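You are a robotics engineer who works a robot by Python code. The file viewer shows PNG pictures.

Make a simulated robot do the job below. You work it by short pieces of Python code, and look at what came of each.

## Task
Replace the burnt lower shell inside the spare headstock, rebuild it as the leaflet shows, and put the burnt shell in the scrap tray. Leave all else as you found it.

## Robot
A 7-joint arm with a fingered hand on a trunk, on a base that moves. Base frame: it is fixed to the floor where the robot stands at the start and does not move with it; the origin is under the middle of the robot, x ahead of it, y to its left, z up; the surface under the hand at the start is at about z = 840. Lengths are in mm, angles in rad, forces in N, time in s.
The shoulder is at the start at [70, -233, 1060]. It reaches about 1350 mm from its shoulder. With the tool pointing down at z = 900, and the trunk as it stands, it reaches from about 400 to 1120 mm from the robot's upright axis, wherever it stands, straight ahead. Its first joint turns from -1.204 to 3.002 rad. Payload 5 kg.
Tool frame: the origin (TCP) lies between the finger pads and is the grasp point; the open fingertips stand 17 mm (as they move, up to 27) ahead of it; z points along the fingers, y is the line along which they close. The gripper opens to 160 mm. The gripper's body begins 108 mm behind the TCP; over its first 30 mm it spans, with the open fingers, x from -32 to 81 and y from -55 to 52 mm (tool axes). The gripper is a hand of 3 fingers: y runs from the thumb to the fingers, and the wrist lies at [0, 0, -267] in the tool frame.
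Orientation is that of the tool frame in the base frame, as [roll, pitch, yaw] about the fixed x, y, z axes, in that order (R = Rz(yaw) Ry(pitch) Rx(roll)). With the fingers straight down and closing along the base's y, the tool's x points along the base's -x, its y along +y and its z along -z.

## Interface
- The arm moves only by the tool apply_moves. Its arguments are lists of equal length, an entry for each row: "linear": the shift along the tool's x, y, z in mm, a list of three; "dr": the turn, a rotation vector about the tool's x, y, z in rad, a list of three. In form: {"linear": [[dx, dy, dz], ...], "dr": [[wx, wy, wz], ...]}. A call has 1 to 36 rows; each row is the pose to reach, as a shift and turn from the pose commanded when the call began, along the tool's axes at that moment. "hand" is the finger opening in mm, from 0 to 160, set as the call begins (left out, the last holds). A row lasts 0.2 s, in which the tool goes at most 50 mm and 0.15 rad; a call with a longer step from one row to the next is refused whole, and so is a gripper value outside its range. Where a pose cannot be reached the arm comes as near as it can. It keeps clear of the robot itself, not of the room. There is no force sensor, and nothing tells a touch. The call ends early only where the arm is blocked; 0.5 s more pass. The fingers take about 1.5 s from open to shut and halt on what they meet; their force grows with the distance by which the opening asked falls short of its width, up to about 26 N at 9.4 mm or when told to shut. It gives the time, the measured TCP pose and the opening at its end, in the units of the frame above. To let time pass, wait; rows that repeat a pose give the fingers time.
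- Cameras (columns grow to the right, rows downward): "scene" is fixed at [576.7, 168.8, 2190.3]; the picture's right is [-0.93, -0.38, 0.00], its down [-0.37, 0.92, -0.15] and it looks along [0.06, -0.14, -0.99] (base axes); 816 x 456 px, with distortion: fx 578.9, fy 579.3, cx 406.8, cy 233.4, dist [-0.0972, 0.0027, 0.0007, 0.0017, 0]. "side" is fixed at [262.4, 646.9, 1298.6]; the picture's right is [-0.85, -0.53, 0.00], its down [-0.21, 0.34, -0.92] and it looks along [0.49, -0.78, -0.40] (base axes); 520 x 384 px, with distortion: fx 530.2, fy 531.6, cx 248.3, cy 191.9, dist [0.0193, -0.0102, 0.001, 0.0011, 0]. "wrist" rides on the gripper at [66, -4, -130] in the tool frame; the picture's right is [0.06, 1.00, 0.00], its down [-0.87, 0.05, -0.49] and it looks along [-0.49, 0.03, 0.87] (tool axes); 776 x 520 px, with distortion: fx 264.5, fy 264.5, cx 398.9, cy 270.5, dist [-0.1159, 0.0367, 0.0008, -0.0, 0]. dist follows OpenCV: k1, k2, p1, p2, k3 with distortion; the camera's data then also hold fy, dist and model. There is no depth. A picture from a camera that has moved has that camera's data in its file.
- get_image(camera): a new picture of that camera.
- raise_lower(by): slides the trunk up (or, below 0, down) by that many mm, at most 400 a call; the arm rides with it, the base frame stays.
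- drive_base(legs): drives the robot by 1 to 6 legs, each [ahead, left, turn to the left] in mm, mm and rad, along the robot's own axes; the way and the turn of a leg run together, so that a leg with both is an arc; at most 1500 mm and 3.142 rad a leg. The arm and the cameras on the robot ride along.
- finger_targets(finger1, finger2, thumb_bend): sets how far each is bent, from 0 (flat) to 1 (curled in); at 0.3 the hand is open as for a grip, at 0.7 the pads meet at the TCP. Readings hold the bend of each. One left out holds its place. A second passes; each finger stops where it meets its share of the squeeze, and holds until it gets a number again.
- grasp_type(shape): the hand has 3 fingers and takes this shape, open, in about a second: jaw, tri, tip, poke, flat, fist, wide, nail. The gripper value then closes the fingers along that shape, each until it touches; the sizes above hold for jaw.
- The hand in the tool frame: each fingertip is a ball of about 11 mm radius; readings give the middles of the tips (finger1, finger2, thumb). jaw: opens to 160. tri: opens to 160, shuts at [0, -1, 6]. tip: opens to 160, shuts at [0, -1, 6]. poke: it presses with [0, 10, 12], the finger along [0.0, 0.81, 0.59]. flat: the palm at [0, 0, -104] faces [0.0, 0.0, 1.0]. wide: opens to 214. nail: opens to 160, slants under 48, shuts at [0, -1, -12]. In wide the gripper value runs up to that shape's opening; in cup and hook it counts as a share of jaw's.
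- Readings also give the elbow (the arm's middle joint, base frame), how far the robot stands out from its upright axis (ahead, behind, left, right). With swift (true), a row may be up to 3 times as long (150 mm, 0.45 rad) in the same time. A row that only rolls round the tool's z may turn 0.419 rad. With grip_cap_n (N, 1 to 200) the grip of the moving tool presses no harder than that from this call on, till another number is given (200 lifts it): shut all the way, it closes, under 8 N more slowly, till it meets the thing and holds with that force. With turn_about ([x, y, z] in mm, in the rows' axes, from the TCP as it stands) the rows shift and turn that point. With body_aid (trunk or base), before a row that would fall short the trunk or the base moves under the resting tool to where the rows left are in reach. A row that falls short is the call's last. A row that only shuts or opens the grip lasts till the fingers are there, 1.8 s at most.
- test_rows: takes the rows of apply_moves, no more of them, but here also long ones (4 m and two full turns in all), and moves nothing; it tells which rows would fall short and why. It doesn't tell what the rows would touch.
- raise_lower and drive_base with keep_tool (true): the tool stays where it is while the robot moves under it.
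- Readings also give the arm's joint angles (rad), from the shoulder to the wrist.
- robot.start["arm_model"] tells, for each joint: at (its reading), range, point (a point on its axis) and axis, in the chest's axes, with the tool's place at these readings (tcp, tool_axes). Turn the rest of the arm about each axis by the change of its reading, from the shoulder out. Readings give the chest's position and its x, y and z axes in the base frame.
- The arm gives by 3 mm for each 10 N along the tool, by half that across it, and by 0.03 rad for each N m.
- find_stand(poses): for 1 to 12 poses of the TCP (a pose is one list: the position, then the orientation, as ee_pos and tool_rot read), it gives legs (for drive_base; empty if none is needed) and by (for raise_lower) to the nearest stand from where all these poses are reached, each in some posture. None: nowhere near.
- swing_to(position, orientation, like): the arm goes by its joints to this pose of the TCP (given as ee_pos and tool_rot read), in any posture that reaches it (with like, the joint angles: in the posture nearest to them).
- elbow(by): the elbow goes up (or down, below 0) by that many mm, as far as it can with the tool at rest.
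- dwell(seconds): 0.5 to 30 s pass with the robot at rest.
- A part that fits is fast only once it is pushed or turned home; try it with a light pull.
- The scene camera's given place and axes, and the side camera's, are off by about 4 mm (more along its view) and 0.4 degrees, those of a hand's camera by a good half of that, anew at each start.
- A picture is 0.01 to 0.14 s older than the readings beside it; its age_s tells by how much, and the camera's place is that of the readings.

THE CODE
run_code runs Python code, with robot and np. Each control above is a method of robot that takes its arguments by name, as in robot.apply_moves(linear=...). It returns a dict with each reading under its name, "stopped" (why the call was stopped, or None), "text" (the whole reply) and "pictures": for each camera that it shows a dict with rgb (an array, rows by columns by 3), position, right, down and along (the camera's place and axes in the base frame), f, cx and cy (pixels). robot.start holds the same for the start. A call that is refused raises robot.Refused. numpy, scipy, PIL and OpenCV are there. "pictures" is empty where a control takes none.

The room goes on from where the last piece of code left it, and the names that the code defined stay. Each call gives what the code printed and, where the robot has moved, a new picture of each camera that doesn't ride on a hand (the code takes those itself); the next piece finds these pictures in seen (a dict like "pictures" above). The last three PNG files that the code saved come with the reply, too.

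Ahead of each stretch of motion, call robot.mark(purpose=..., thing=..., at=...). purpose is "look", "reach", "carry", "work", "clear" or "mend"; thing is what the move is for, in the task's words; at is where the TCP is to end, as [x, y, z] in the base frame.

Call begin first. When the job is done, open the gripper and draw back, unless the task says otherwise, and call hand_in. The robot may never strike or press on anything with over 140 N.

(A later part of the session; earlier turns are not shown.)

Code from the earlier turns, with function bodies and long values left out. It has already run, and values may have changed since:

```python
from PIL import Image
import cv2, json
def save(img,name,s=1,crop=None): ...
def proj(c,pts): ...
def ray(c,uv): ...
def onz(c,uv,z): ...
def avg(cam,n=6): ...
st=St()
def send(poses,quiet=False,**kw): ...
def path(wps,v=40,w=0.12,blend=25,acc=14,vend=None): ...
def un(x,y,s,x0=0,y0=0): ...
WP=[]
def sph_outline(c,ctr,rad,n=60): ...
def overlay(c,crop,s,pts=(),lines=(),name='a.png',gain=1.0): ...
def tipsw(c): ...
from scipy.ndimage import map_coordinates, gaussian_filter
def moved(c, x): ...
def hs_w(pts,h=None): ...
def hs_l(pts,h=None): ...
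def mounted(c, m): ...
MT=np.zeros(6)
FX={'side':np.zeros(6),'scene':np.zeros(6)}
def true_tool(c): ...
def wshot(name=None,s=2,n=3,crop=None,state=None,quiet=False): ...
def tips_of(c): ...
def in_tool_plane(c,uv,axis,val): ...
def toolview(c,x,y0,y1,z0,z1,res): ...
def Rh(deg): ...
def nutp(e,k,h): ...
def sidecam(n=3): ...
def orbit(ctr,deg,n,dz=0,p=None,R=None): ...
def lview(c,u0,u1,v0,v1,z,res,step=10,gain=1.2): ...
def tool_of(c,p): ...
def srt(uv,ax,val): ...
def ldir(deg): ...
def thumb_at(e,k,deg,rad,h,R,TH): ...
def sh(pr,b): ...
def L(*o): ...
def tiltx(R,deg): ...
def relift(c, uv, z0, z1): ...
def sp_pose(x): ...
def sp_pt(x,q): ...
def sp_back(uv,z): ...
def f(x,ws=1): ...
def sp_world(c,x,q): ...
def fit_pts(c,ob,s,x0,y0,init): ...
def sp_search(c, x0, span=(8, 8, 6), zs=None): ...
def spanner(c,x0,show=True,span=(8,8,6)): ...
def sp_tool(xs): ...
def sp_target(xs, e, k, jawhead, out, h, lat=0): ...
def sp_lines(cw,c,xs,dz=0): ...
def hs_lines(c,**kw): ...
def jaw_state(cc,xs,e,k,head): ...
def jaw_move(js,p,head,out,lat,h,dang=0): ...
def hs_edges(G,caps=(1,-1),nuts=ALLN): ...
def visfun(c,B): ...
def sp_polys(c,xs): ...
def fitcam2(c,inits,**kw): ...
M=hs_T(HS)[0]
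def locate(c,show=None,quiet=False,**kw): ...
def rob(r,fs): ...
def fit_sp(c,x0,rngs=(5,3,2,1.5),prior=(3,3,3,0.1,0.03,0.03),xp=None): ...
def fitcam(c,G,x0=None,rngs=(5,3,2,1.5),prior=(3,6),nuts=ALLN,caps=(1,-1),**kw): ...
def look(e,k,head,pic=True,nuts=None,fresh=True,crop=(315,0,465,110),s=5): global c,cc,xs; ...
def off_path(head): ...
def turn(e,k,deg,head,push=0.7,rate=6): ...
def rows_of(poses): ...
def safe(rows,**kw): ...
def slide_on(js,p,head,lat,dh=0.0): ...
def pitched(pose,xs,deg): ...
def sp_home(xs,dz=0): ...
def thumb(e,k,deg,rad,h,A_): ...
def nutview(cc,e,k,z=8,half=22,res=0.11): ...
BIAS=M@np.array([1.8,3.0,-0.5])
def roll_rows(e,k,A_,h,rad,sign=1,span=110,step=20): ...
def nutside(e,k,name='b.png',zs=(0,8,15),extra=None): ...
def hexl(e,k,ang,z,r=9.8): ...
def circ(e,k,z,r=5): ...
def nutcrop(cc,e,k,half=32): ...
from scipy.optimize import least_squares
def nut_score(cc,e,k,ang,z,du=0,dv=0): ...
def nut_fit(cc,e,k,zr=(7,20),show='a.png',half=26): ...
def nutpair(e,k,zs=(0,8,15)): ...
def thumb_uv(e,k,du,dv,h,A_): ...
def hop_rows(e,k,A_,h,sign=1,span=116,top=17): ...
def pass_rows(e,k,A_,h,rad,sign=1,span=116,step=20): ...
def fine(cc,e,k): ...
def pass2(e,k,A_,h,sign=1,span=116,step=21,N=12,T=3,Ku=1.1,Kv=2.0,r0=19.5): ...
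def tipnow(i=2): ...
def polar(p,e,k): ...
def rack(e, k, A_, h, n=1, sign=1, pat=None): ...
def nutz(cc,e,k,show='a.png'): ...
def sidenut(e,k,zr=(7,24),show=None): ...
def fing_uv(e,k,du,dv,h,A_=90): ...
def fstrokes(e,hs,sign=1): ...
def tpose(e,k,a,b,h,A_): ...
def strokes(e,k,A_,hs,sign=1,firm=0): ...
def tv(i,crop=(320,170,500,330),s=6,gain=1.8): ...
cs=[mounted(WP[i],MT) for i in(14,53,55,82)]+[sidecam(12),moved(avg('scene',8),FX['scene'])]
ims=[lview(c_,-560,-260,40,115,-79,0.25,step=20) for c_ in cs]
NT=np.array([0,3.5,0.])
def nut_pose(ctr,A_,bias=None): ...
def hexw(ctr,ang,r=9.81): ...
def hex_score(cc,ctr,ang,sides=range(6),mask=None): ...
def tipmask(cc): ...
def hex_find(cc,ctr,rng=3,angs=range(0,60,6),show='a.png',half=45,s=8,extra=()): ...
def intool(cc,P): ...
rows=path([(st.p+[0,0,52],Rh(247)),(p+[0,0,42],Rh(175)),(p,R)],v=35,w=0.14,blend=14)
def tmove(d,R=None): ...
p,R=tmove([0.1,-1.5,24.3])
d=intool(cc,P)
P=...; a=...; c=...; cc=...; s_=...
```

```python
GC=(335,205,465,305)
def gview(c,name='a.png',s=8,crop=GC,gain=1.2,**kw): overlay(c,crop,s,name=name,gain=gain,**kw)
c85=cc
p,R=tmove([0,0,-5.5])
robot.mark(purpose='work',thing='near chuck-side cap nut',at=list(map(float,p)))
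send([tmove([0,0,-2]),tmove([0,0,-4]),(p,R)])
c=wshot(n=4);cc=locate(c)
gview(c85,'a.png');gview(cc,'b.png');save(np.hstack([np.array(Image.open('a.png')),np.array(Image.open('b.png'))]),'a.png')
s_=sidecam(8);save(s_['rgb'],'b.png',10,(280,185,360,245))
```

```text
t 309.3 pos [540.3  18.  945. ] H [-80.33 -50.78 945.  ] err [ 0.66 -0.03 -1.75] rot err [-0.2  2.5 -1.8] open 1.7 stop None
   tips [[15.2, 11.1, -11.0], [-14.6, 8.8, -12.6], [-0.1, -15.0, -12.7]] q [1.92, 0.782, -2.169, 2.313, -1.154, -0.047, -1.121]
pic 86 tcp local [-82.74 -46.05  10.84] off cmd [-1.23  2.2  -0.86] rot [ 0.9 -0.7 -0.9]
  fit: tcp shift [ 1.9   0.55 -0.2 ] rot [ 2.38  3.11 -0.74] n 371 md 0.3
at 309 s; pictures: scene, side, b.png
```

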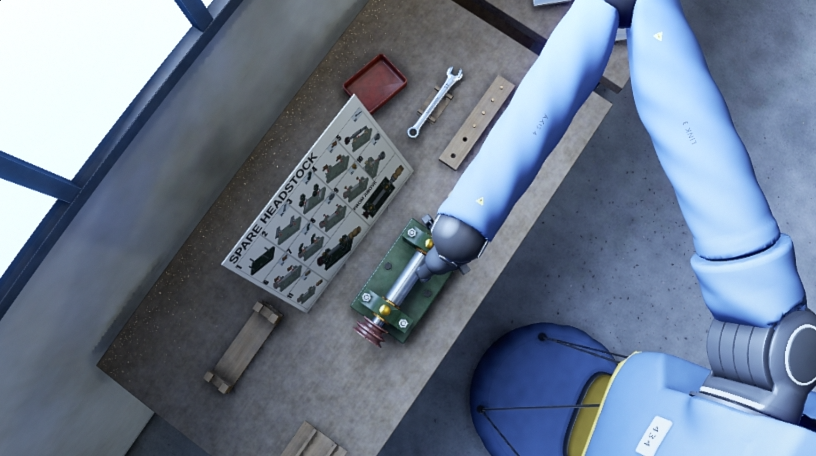

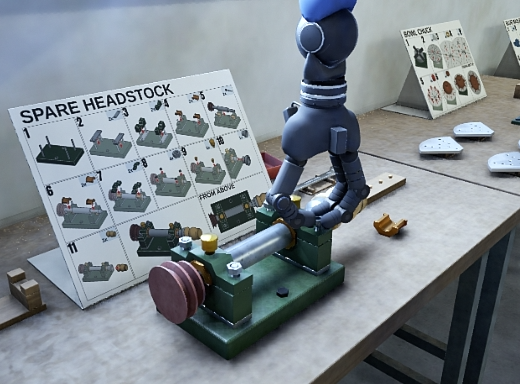

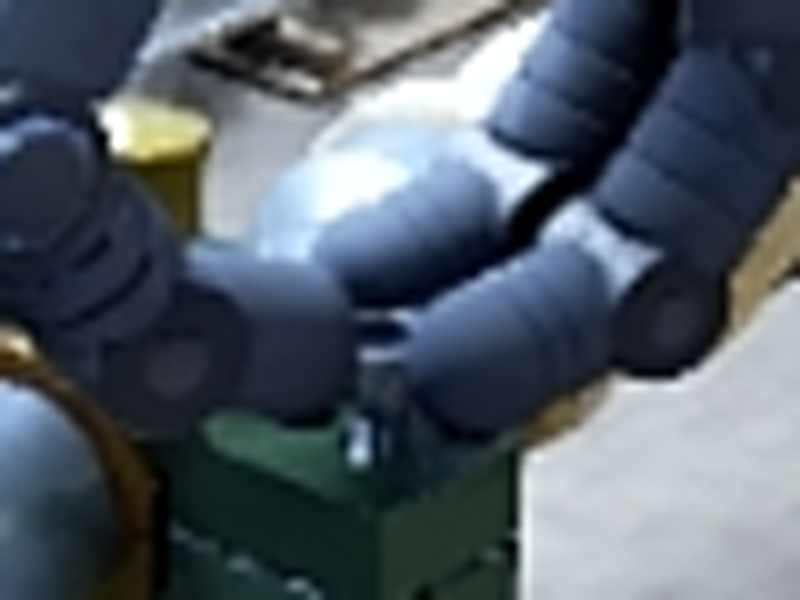

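View a.png

```text
The path a.png is not an absolute path, it should start with `/`. Maybe you meant /a.png?
```

```python
def gimg(c,s=8,crop=GC,gain=1.2):
    x0,y0,x1,y1=crop;im=(255*(c['rgb'][y0:y1,x0:x1]/255.)**(1/gain)).astype(np.uint8);return cv2.resize(im,None,fx=s,fy=s,interpolation=cv2.INTER_CUBIC)
save(np.hstack([gimg(c85,7),gimg(cc,7)]),'c.png')
save(np.hstack(nutpair(-1,-1)),'d.png')
```

```text
at 309 s; pictures: c.png, d.png
```

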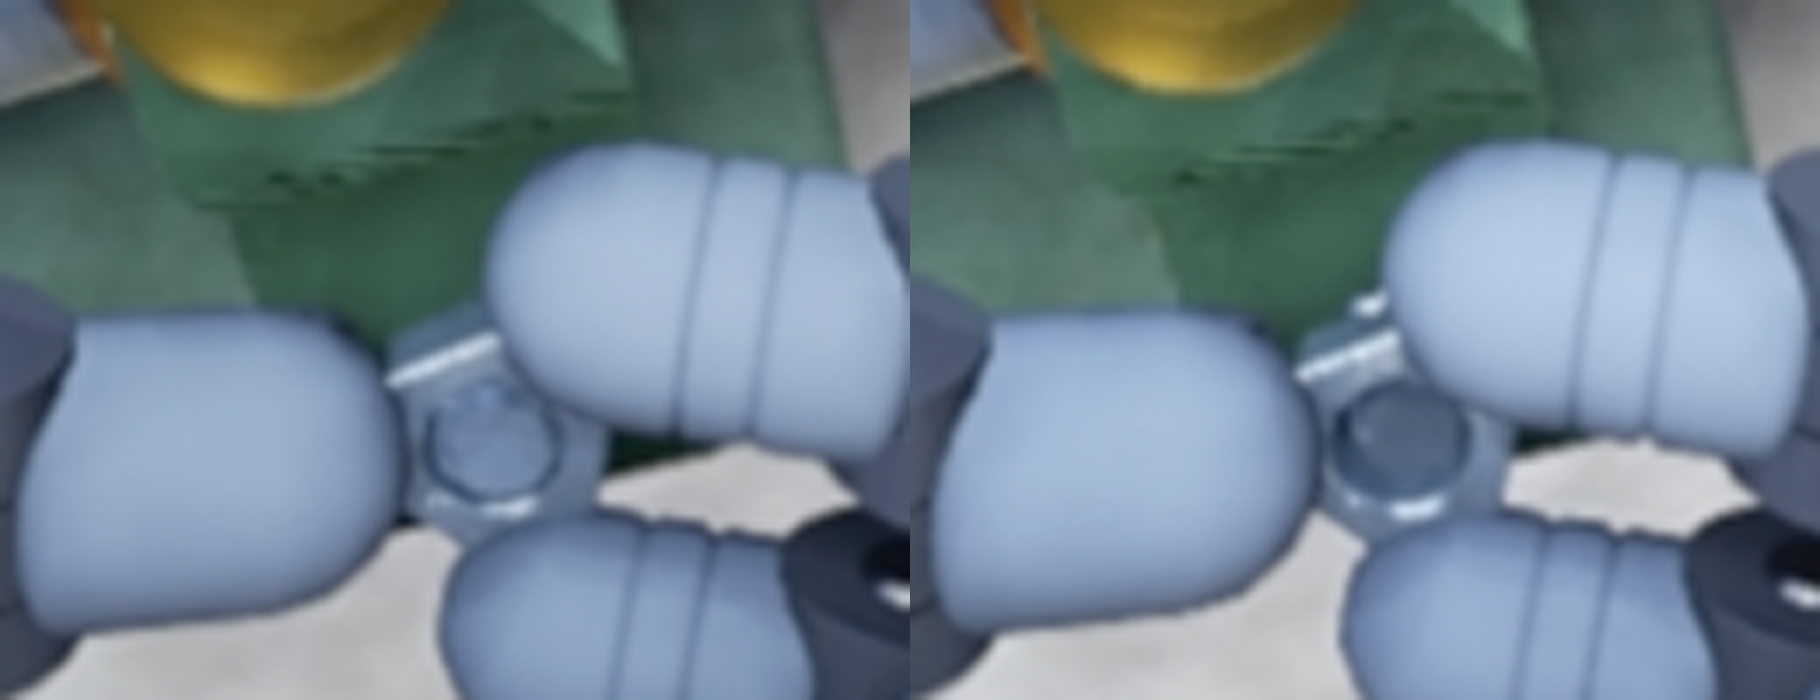

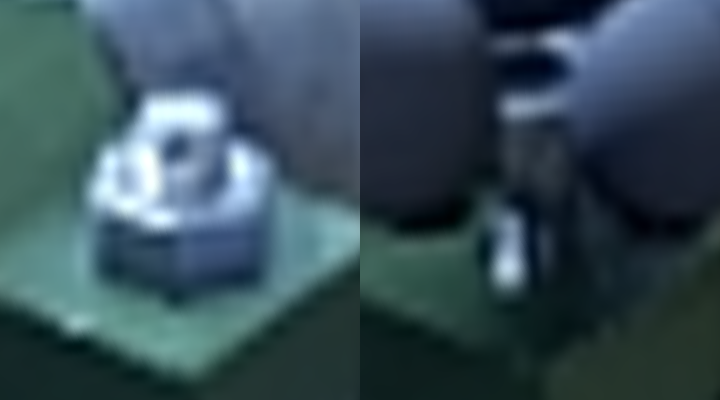

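```python
c86=cc
rows=[tmove([0,0,-2.6*i/8]) for i in range(1,9)]
robot.mark(purpose='carry',thing='near chuck-side cap nut',at=list(map(float,rows[-1][0])))
send(rows)
c=wshot(n=4);cc=locate(c)
save(np.hstack([gimg(c86,7),gimg(cc,7)]),'c.png')
save(np.hstack(nutpair(-1,-1)),'d.png')
```

```text
t 311.1 pos [540.9  17.4 946.6] H [-80.78 -50.07 946.6 ] err [ 1.26 -0.63 -2.75] rot err [-0.2  2.5 -1.8] open 0.7 stop None
   tips [[15.6, 9.7, -12.5], [-14.9, 8.2, -10.9], [-0.1, -15.0, -12.7]] q [1.923, 0.782, -2.166, 2.314, -1.157, -0.042, -1.117]
pic 87 tcp local [-81.75 -46.93  13.05] off cmd [-0.24  1.33 -1.25] rot [ 1.6  2.5 -0.1]
  fit: tcp shift [ 1.82  0.28 -0.14] rot [ 0.4  -0.56 -4.57] n 369 md 0.29
at 311 s; pictures: scene, side, c.png, d.png
```

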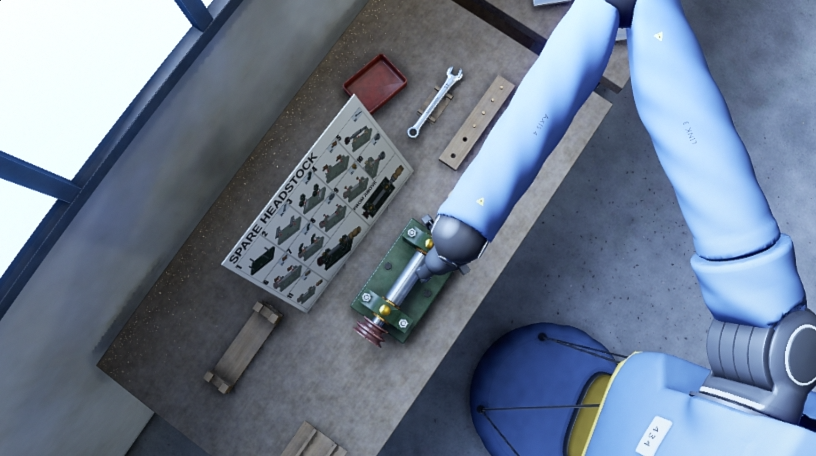

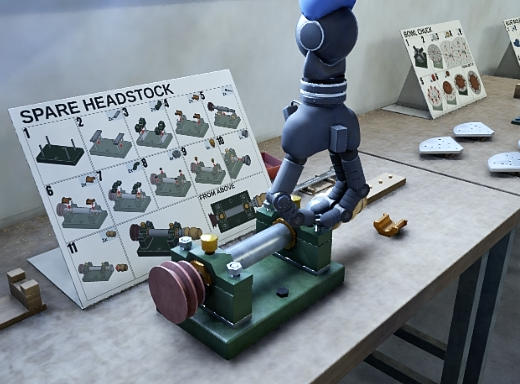

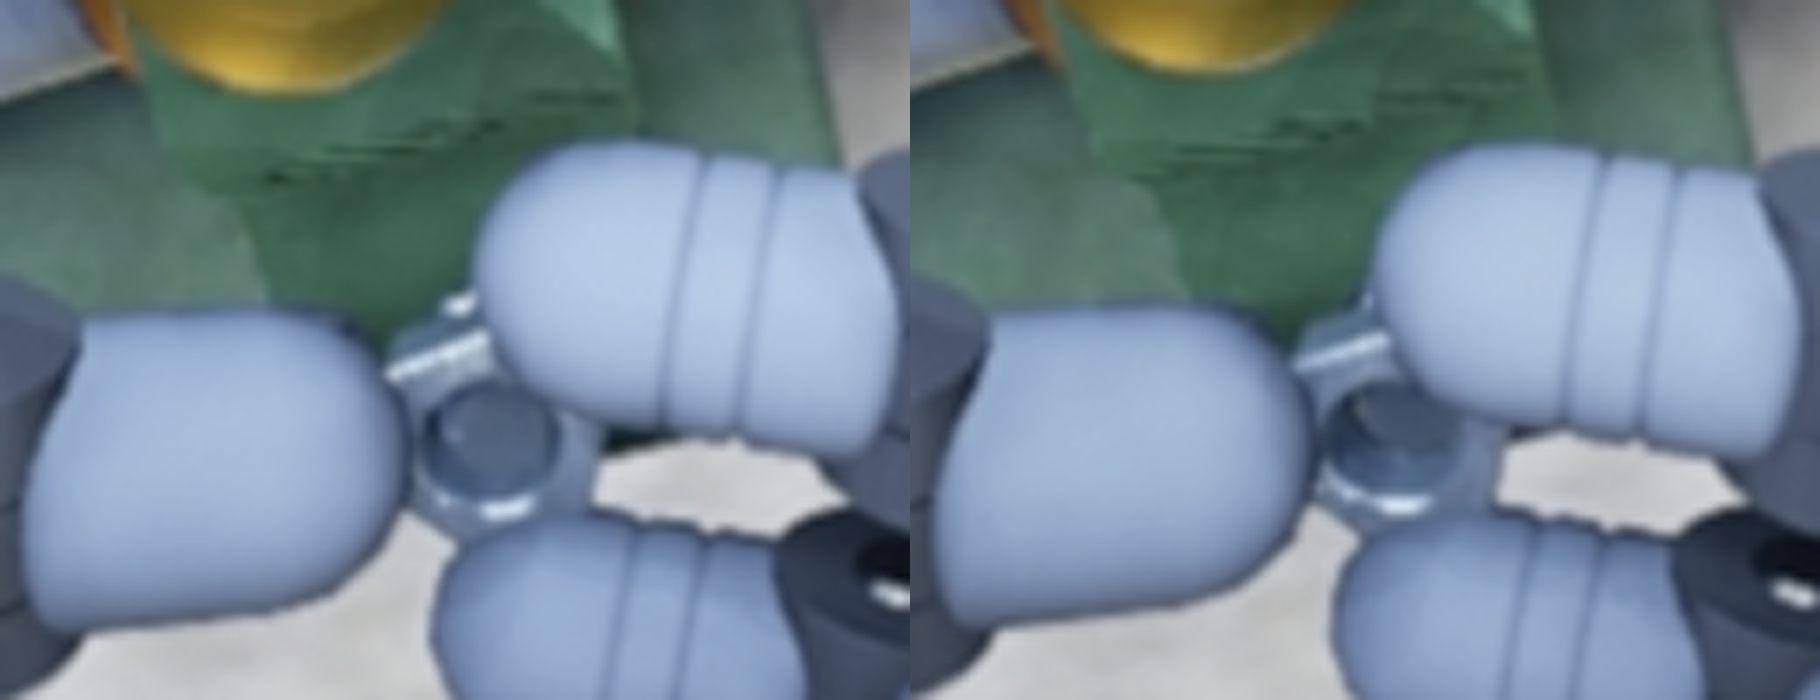

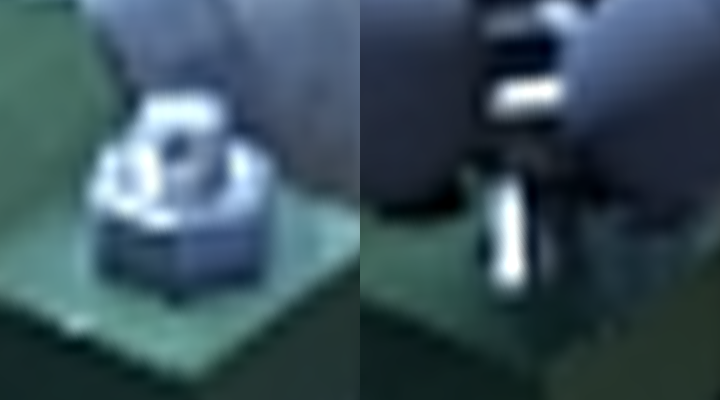

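```python
c87=cc
def shift_of(ca,cb,box):
    x0,y0,x1,y1=box
    A=gaussian_filter(ca['rgb'].astype(float).mean(2),0.6);B=gaussian_filter(cb['rgb'].astype(float).mean(2),0.6)
    yy,xx=np.mgrid[y0:y1,x0:x1]
    def f(d):
        b=map_coordinates(B,[yy+d[1],xx+d[0]],order=3);a=A[y0:y1,x0:x1];return ((b-b.mean())/b.std()-(a-a.mean())/a.std()).ravel()
    return np.round(least_squares(f,[0,0]).x,2)
send([(st.p,st.R)],grip_cap_n=3)
c=wshot(n=6);c88=cc=c
r=robot.dwell(seconds=4);st.last=r;print(r['t'],r['opening'],r['fingertips'])
c=wshot(n=6)
print(shift_of(c88,c,(395,272,412,282)),shift_of(c88,c,(389,249,402,262)),'hand',shift_of(c88,c,(420,222,440,236)))
save(np.hstack([gimg(c88,7),gimg(c,7)]),'c.png')
```

```text
t 311.8 pos [541.1  17.5 946.8] H [-80.64 -49.89 946.8 ] err [ 1.46 -0.53 -2.55] rot err [-0.2  2.5 -1.8] open 0.8 stop None
   tips [[15.8, 10.0, -10.4], [-14.9, 8.2, -10.9], [-0.1, -15.0, -12.7]] q [1.923, 0.782, -2.166, 2.314, -1.157, -0.042, -1.119]
pic 88 tcp local [-81.72 -46.81  13.24] off cmd [-0.21  1.45 -1.06] rot [ 1.6  2.3 -0.1]
315.8 0.8 [[15.8, 10.0, -10.4], [-14.9, 8.2, -10.9], [0.7, -15.7, -12.3]]
pic 89 tcp local [-81.72 -46.81  13.24] off cmd [-0.21  1.45 -1.06] rot [ 1.6  2.4 -0.2]
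[-0.12 -0.07] [ 0.03 -0.14] hand [0.09 0.04]
at 316 s; pictures: scene, side, c.png
```

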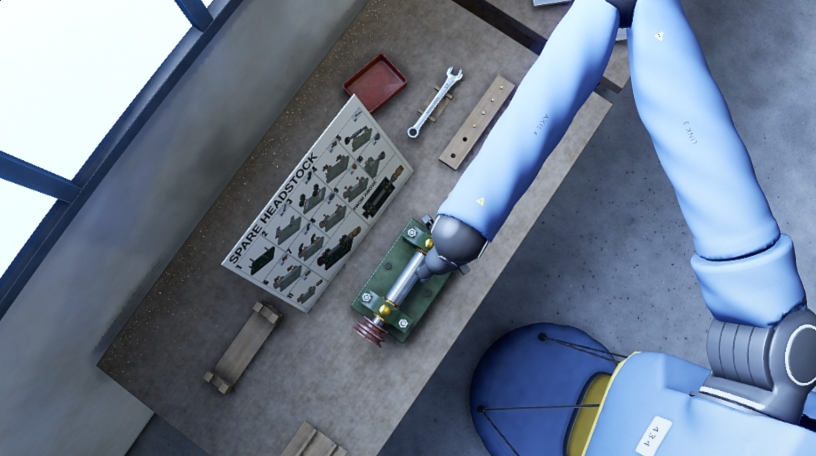

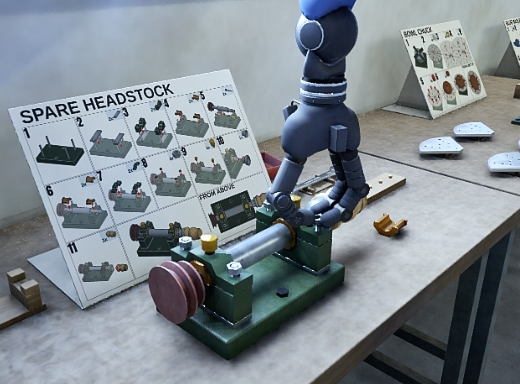

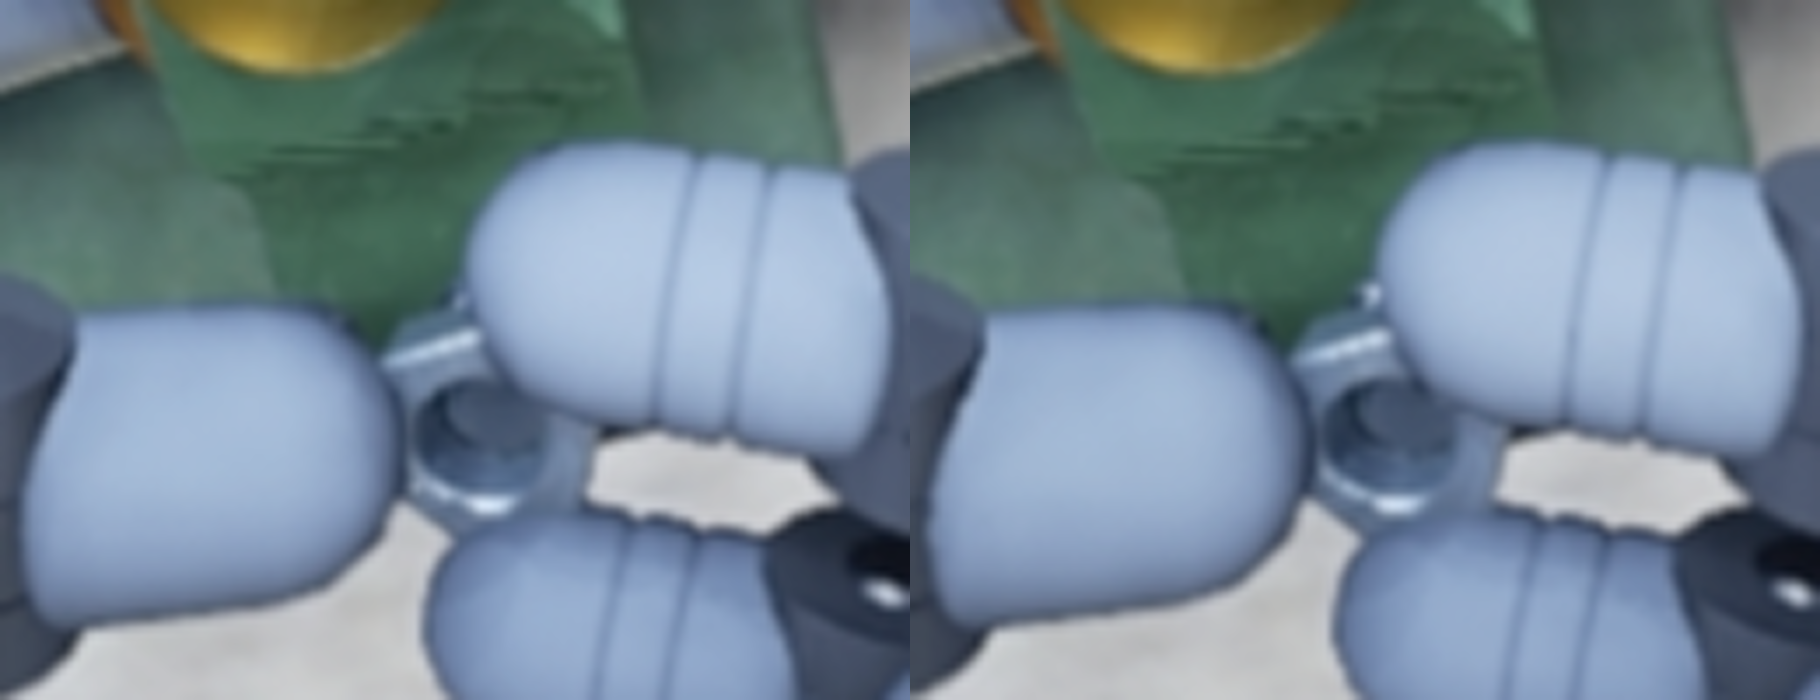

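```python
cm=mounted(WP[-1],MT)
def tool_pt(c_,uv,z):
    o=c_['position'];d=ray(c_,uv);d=np.ravel(d)[-3:] if not isinstance(d,tuple) else d[1]
    o_=intool(c_,o);d_=c_['R'].T@d;return o_+d_*(z-o_[2])/d_[2]
NH=tool_pt(cm,un(482,436,7,GC[0],GC[1]),-6.6);print('nut top in tool',NH)
PEGS=[hs_w([u,80,-79]) for u in(-395,-435,-475,-515)]
R=Rh(90);p=PEGS[0]+[0,0,8+14]-R@NH-BIAS*[.7,.7,1]
rows=path([(st.p+[0,0,7],st.R,5),(st.p+[0,0,40],st.R,25),(hs_w([-200,-5,62]),Rh(125)),(hs_w([-330,62,30]),Rh(95)),(p+[0,0,22],R,35),(p,R,14)],v=45,w=0.12,blend=18,acc=10)
print(len(rows),[np.round(hs_l(q)).tolist() for q,_ in rows])
robot.mark(purpose='carry',thing='near chuck-side cap nut',at=list(map(float,p-[0,0,14])))
safe(rows)
c=wshot('a.png',s=2,n=5)
save(gimg(c,8),'b.png')
```

```text
nut top in tool [ 0.3   2.49 -6.6 ]
19 [[-82.0, -48.0, 19.0], [-82.0, -48.0, 26.0], [-82.0, -48.0, 42.0], [-89.0, -45.0, 55.0], [-107.0, -39.0, 56.0], [-130.0, -30.0, 57.0], [-154.0, -22.0, 59.0], [-177.0, -13.0, 61.0], [-201.0, -4.0, 61.0], [-230.0, 11.0, 55.0], [-260.0, 26.0, 47.0], [-289.0, 41.0, 40.0], [-318.0, 56.0, 33.0], [-342.0, 65.0, 17.0], [-365.0, 72.0, -7.0], [-384.0, 77.0, -28.0], [-393.0, 80.0, -43.0], [-396.0, 80.0, -55.0], [-396.0, 80.0, -63.0]]
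t 319.9 pos [ 598.9 -316.1  871.2] H [-393.57   79.36  871.2 ] err [ 1.13  0.6  -0.75] rot err [-3.3 -0.9  8.2] open 0.7 stop None
   tips [[14.7, 11.0, -12.0], [-15.3, 8.2, -11.0], [-0.1, -14.3, -13.7]] q [1.826, 1.272, -2.171, 1.909, -1.21, -0.058, -0.756]
pic 90 tcp local [-395.61   82.64  -63.42] off cmd [ 0.34  2.25 -0.32] rot [-4.9 -4.4  6. ]
at 320 s; pictures: scene, side, a.png, b.png
```

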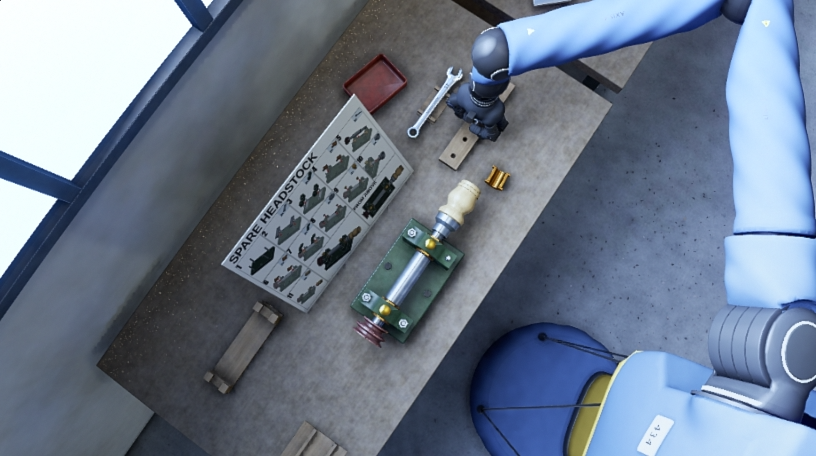

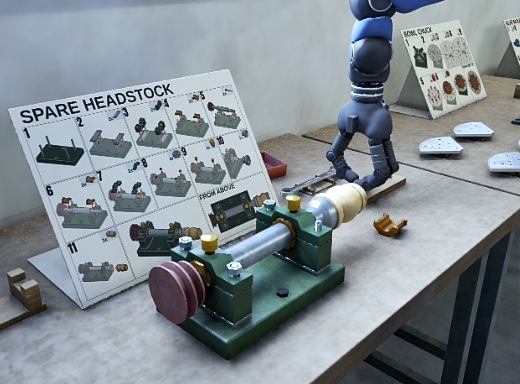

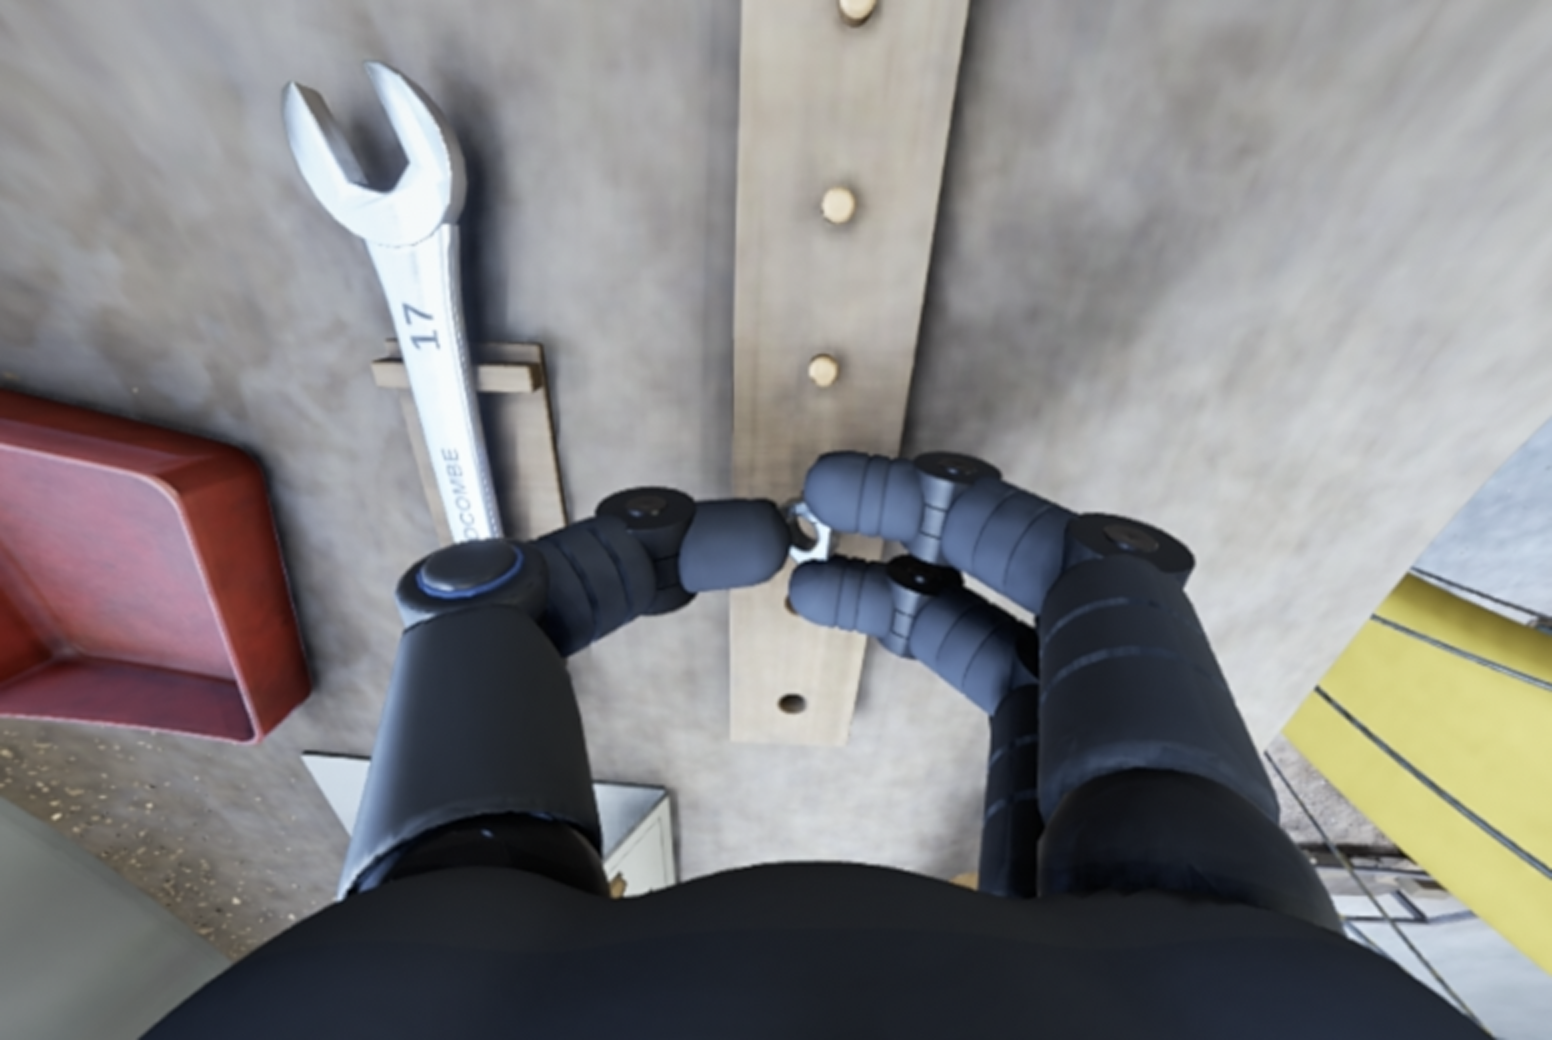

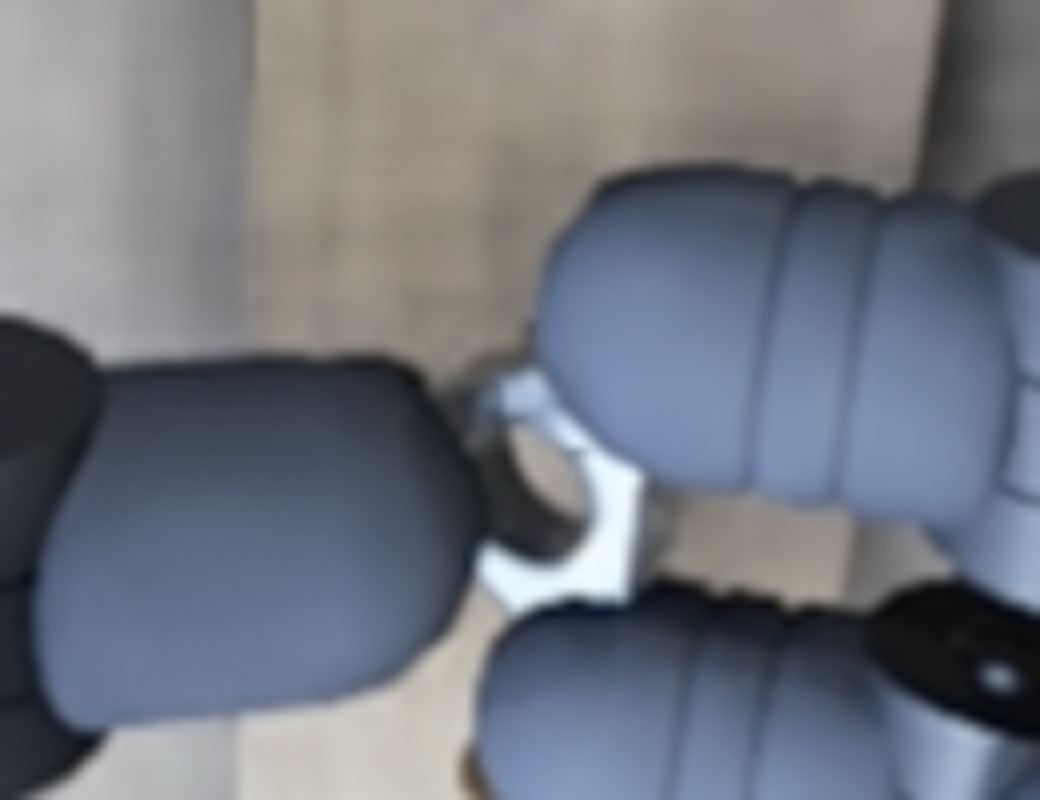

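```python
def blob(c_,P,rad=4.0,rng=4):
    from scipy.optimize import minimize
    nut_score(c_,1,1,0,8) if 'gm' not in c_ else None
    def f(x):
        ctr=P+M[:,0]*x[0]+M[:,1]*x[1];ts=np.arange(0,360,15)
        Q=np.array([ctr+ldir(t)*rad for t in ts]);uv=proj(c_,Q);n=proj(c_,np.array([ctr+ldir(t)*(rad+.1) for t in ts]))-uv;n/=np.linalg.norm(n,axis=1)[:,None]
        return sum((map_coordinates(c_['gx'][j],[uv[:,1],uv[:,0]],order=1)*n[:,0]+map_coordinates(c_['gy'][j],[uv[:,1],uv[:,0]],order=1)*n[:,1]).mean() for j in range(2))
    g=np.arange(-rng,rng+.1,1.);b=min((f([u,v]),u,v) for u in g for v in g)
    r=minimize(f,b[1:],method='Nelder-Mead',options=dict(initial_simplex=np.array(b[1:])+np.array([[0,0],[.5,0],[0,.5]]),xatol=.02))
    return P+M[:,0]*r.x[0]+M[:,1]*r.x[1],round(r.fun,1)
for zt in(-75,-74,-73):
    Q=[blob(c,hs_w([u,80,zt]),3.8) for u in(-435,-475)]
    print(zt,[(hs_l(q),s) for q,s in Q],np.linalg.norm(Q[0][0]-Q[1][0]),'peg0 in tool',intool(c,2*Q[0][0]-Q[1][0]))
print(hs_l(onz(c,un(792,703,2,0,0),hs_w([0,0,-79])[2])))
save(lview(c,-500,-270,45,115,-79,0.2,step=10),'a.png')
```

```text
-75 [(array([-435.53,   78.89,  -75.  ]), np.float64(-57.6)), (array([-475.3 ,   78.67,  -75.  ]), np.float64(-51.0))] 39.77842400591253 peg0 in tool [ 0.07  3.61 11.56]
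-74 [(array([-435.71,   78.94,  -74.  ]), np.float64(-56.6)), (array([-475.25,   78.72,  -74.  ]), np.float64(-50.1))] 39.540708189826184 peg0 in tool [ 0.49  3.55 10.57]
-73 [(array([-435.91,   79.02,  -73.  ]), np.float64(-55.5)), (array([-475.15,   78.76,  -73.  ]), np.float64(-49.0))] 39.23509973981158 peg0 in tool [1.01 3.41 9.57]
[-308.21   79.05  -79.  ]
at 320 s; pictures: a.png
```

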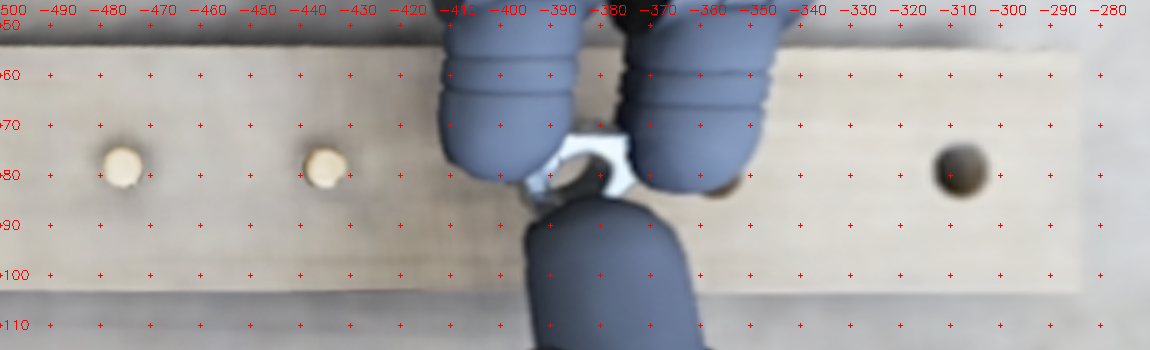

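```python
p,R=tmove([-0.3,-1.1,15.5])
robot.mark(purpose='carry',thing='near chuck-side cap nut',at=list(map(float,p)))
send([tmove([-.3,-1.1,3.5]),tmove([-.3,-1.1,7.5]),tmove([-.3,-1.1,11]),tmove([-.3,-1.1,13.6]),(p,R)])
c=wshot(n=5)
save(gimg(c,8),'b.png')
for zt in(-77,-76,-75):
    Q=[blob(c,hs_w([u,80,zt]),3.8) for u in(-435,-475)]
    print(zt,np.linalg.norm(Q[0][0]-Q[1][0]),'peg0 in tool',intool(c,2*Q[0][0]-Q[1][0]))
```

```text
t 321.0 pos [ 599.9 -316.1  857.6] H [-393.35   80.34  857.6 ] err [0.99 0.55 1.15] rot err [-4.8 -7.8  5.2] open 1.2 stop None
   tips [[14.7, 11.0, -12.0], [-15.2, 8.1, -12.0], [-0.1, -14.3, -13.7]] q [1.801, 1.267, -2.173, 1.897, -1.185, -0.068, -0.763]
pic 91 tcp local [-395.55   83.48  -76.01] off cmd [0.1  1.99 2.59] rot [-5.  -5.6  4.9]
-77 40.1735167011654 peg0 in tool [-0.73  4.58  0.96]
-76 39.924188131599564 peg0 in tool [-0.29  4.43 -0.04]
-75 39.63655472398042 peg0 in tool [ 0.2   4.35 -1.04]
at 321 s; pictures: scene, side, b.png
```

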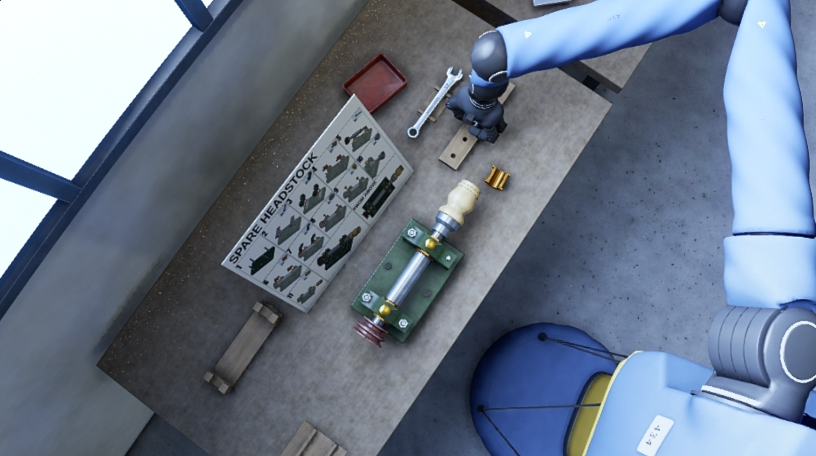

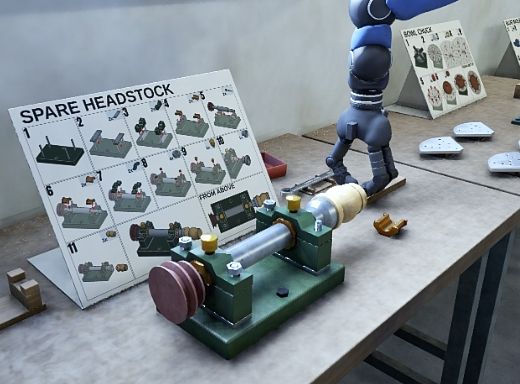

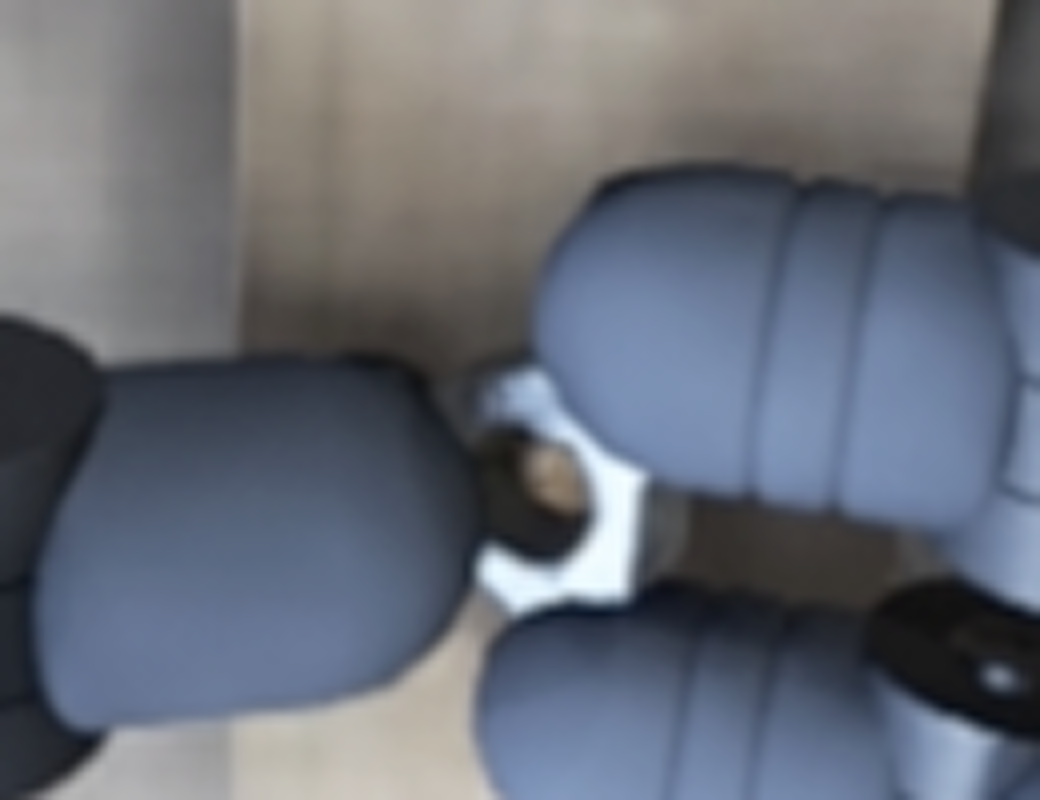

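```python
robot.mark(purpose='clear',thing='near chuck-side cap nut',at=list(map(float,st.p+[0,0,20])))
send([(st.p,st.R)]*2+[tmove([0,0,-4]),tmove([0,0,-13]),tmove([0,0,-22])],hand=30)
c=wshot(n=5)
save(gimg(c,8,(335,185,465,305)),'b.png')
```

```text
t 323.4 pos [ 599.5 -317.5  877.8] H [-394.8    80.25  877.8 ] err [ 0.59 -0.85 -0.65] rot err [-2.8 -8.2  5.2] open 29.1 stop None
   tips [[14.9, 26.5, -11.0], [-15.1, 25.3, -12.1], [0.3, -27.4, -12.6]] q [1.824, 1.279, -2.154, 1.913, -1.225, -0.056, -0.757]
pic 92 tcp local [-396.     82.6   -56.76] off cmd [-0.35  1.11 -0.16] rot [-2.3 -3.6  4.9]
at 323 s; pictures: scene, side, b.png
```

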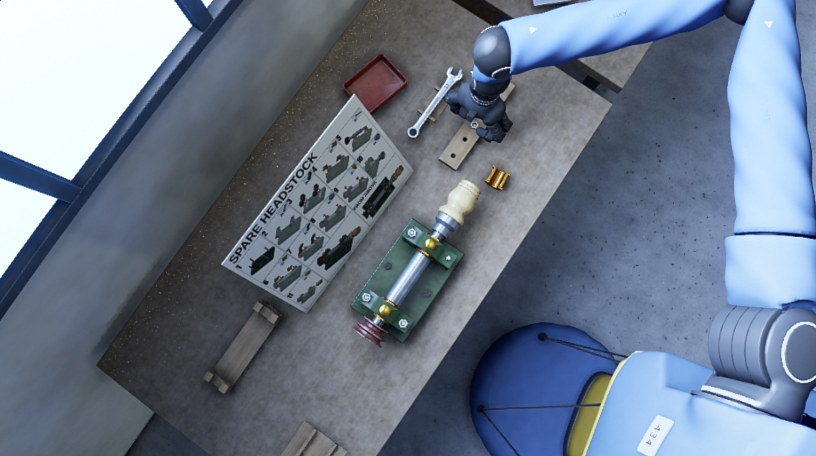

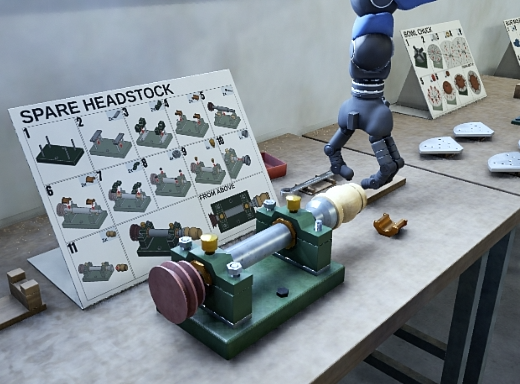

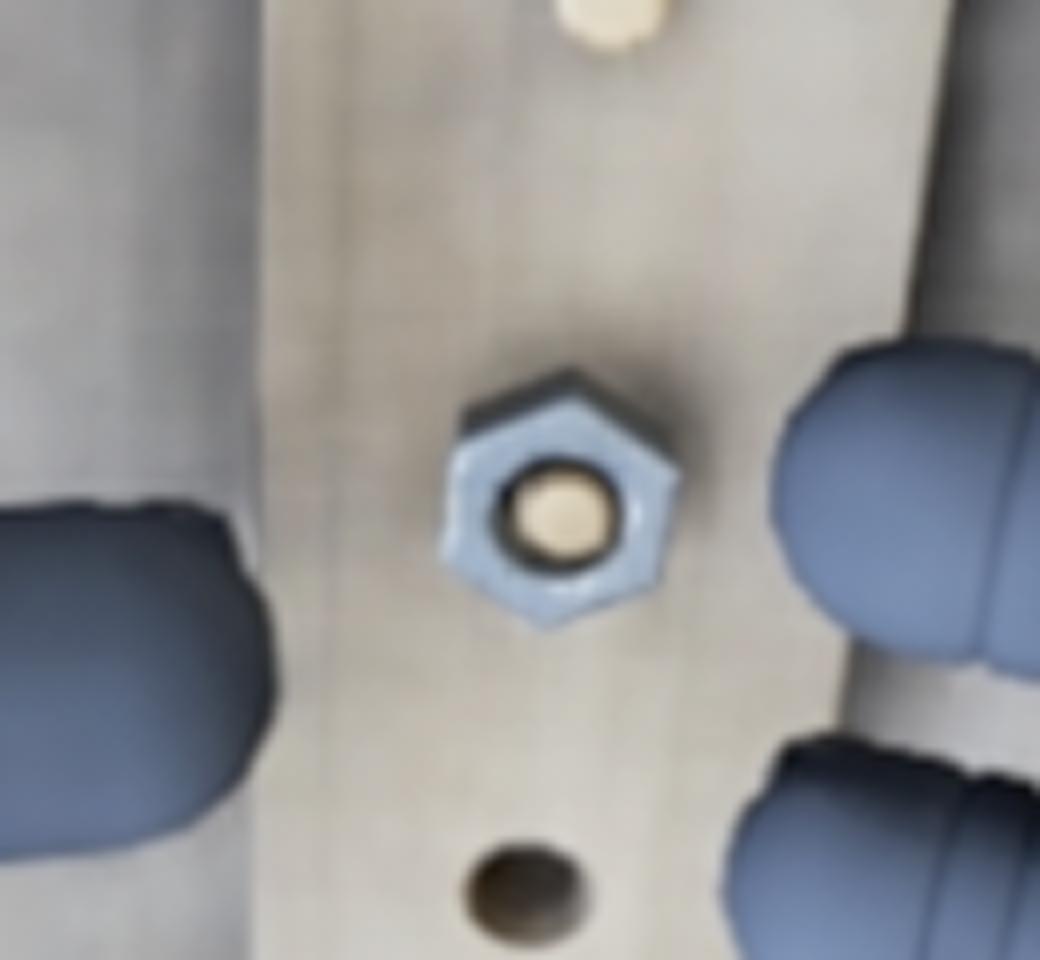

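```python
P,a,s_=hex_find(c,hs_w([-395,80,-73]),show=None);NUT1=P;print('nut1',hs_l(P),a,s_)
STATE=dict(caps=(1,-1),nuts=())
p,R=nut_pose(nutp(-1,1,30),191)
rows=path([(st.p+[0,0,45],Rh(97)),(hs_w([-280,68,50]),Rh(130)),(hs_w([-120,54,62]),Rh(185)),(p+[0,0,22],R,30),(p,R,20)],v=48,w=0.14,blend=18)
print(len(rows))
robot.mark(purpose='reach',thing='far chuck-side cap nut',at=list(map(float,p-[0,0,26])))
safe(rows)
c=wshot(n=6);cc=locate(c)
P,a,s_=hex_find(cc,nutp(-1,1,14));print(hs_l(P),a,s_,'in tool',intool(cc,P))
```

```text
nut1 [-396.6    79.46  -73.  ] 25.49861118492853 35.93883335371486
17
t 327.3 pos [629.9  -2.8 964.8] H [-81.06  41.2  964.8 ] err [-0.79  0.43 -0.75] rot err [-5.5  2.1  0.4] open 29.1 stop None
   tips [[14.9, 26.5, -11.0], [-15.1, 25.3, -12.1], [0.3, -27.4, -12.6]] q [1.897, 0.794, -2.08, 2.119, -1.23, 0.049, -1.841]
pic 93 tcp local [-81.89  45.08  31.66] off cmd [ 0.84 -0.15  1.16] rot [-2.5  1.5 -0.5]
  fit: tcp shift [-0.2   1.93 -0.16] rot [-4.4   4.03  1.33] n 335 md 0.32
[-84.67  48.71  14.  ] 55.35778197484689 45.562013424513395 in tool [ 1.27  2.73 17.52]
at 327 s; pictures: scene, side, a.png
```

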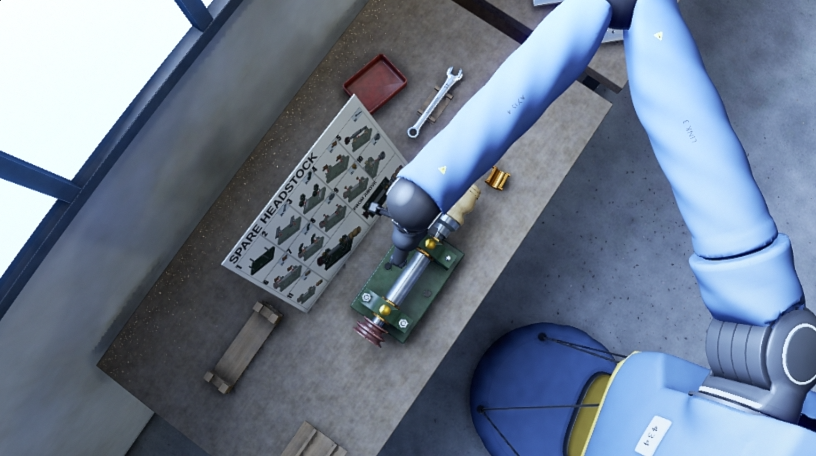

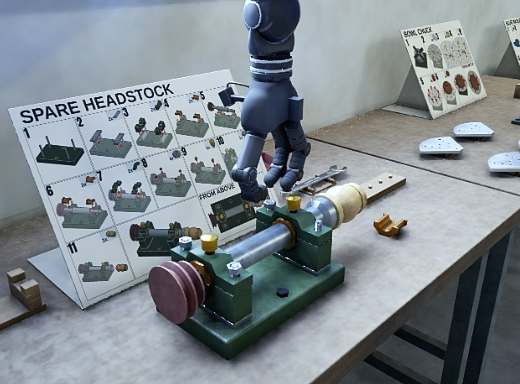

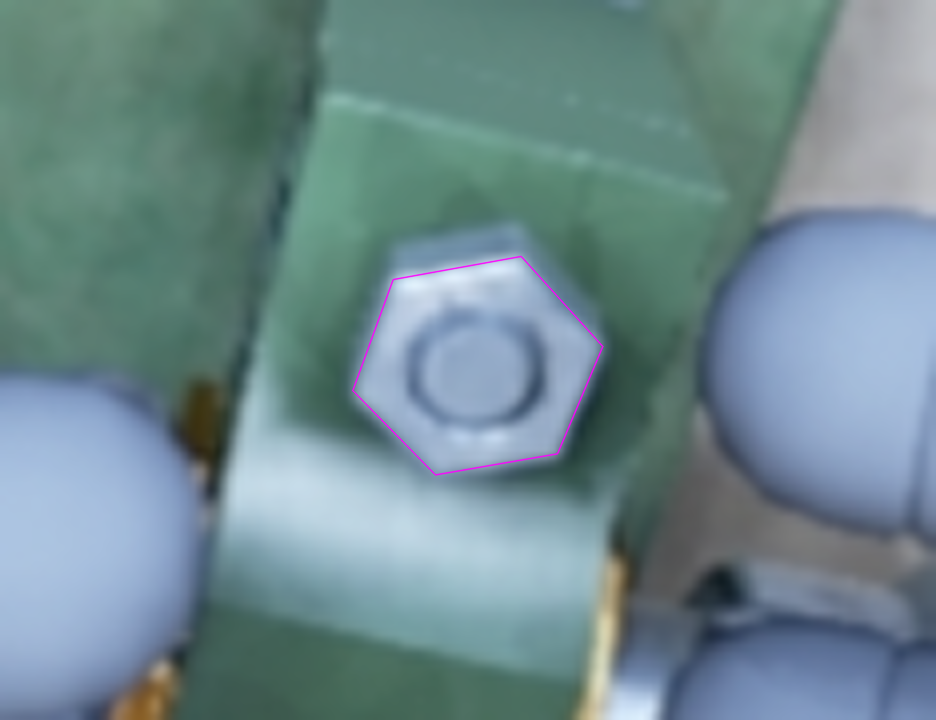

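```python
def grip_nut(e,k,d,zt=-10,cap=4,name=''):
    p,R=tmove([d[0]+0.2,d[1]-3.0,d[2]-zt-0.4])
    robot.mark(purpose='reach',thing=name,at=list(map(float,p)))
    send(path([(p,R)],v=14,acc=6),quiet=True)
    c=wshot(n=4,quiet=True);cc=locate(c,quiet=True)
    P,a,s_=hex_find(cc,nutp(e,k,14),show=None);d=intool(cc,P);print('down: nut',hs_l(P),round(a),round(s_),'in tool',d)
    im0=gimg(c,7)
    if abs(d[0])<1.8:
        send([(st.p,st.R)],hand=0,grip_cap_n=cap)
        c=wshot(n=4,quiet=True)
    save(np.hstack([im0,gimg(c,7)]),'a.png');return c
c=grip_nut(-1,1,intool(cc,P),name='far chuck-side cap nut')
```

```text
down: nut [-84.37  48.68  14.  ] 56 43 in tool [-0.86  3.39 -9.91]
t 330.0 pos [633.   -3.3 936.4] H [-80.87  44.33 936.4 ] err [ 0.84 -0.3  -2.03] rot err [-5.5  2.1 -1.6] open 7.7 stop None
   tips [[15.6, 12.2, -12.7], [-15.3, 14.5, -12.2], [-0.3, -17.1, -13.8]] q [1.852, 0.787, -2.091, 2.098, -1.208, 0.01, -1.855]
at 330 s; pictures: scene, side, a.png
```

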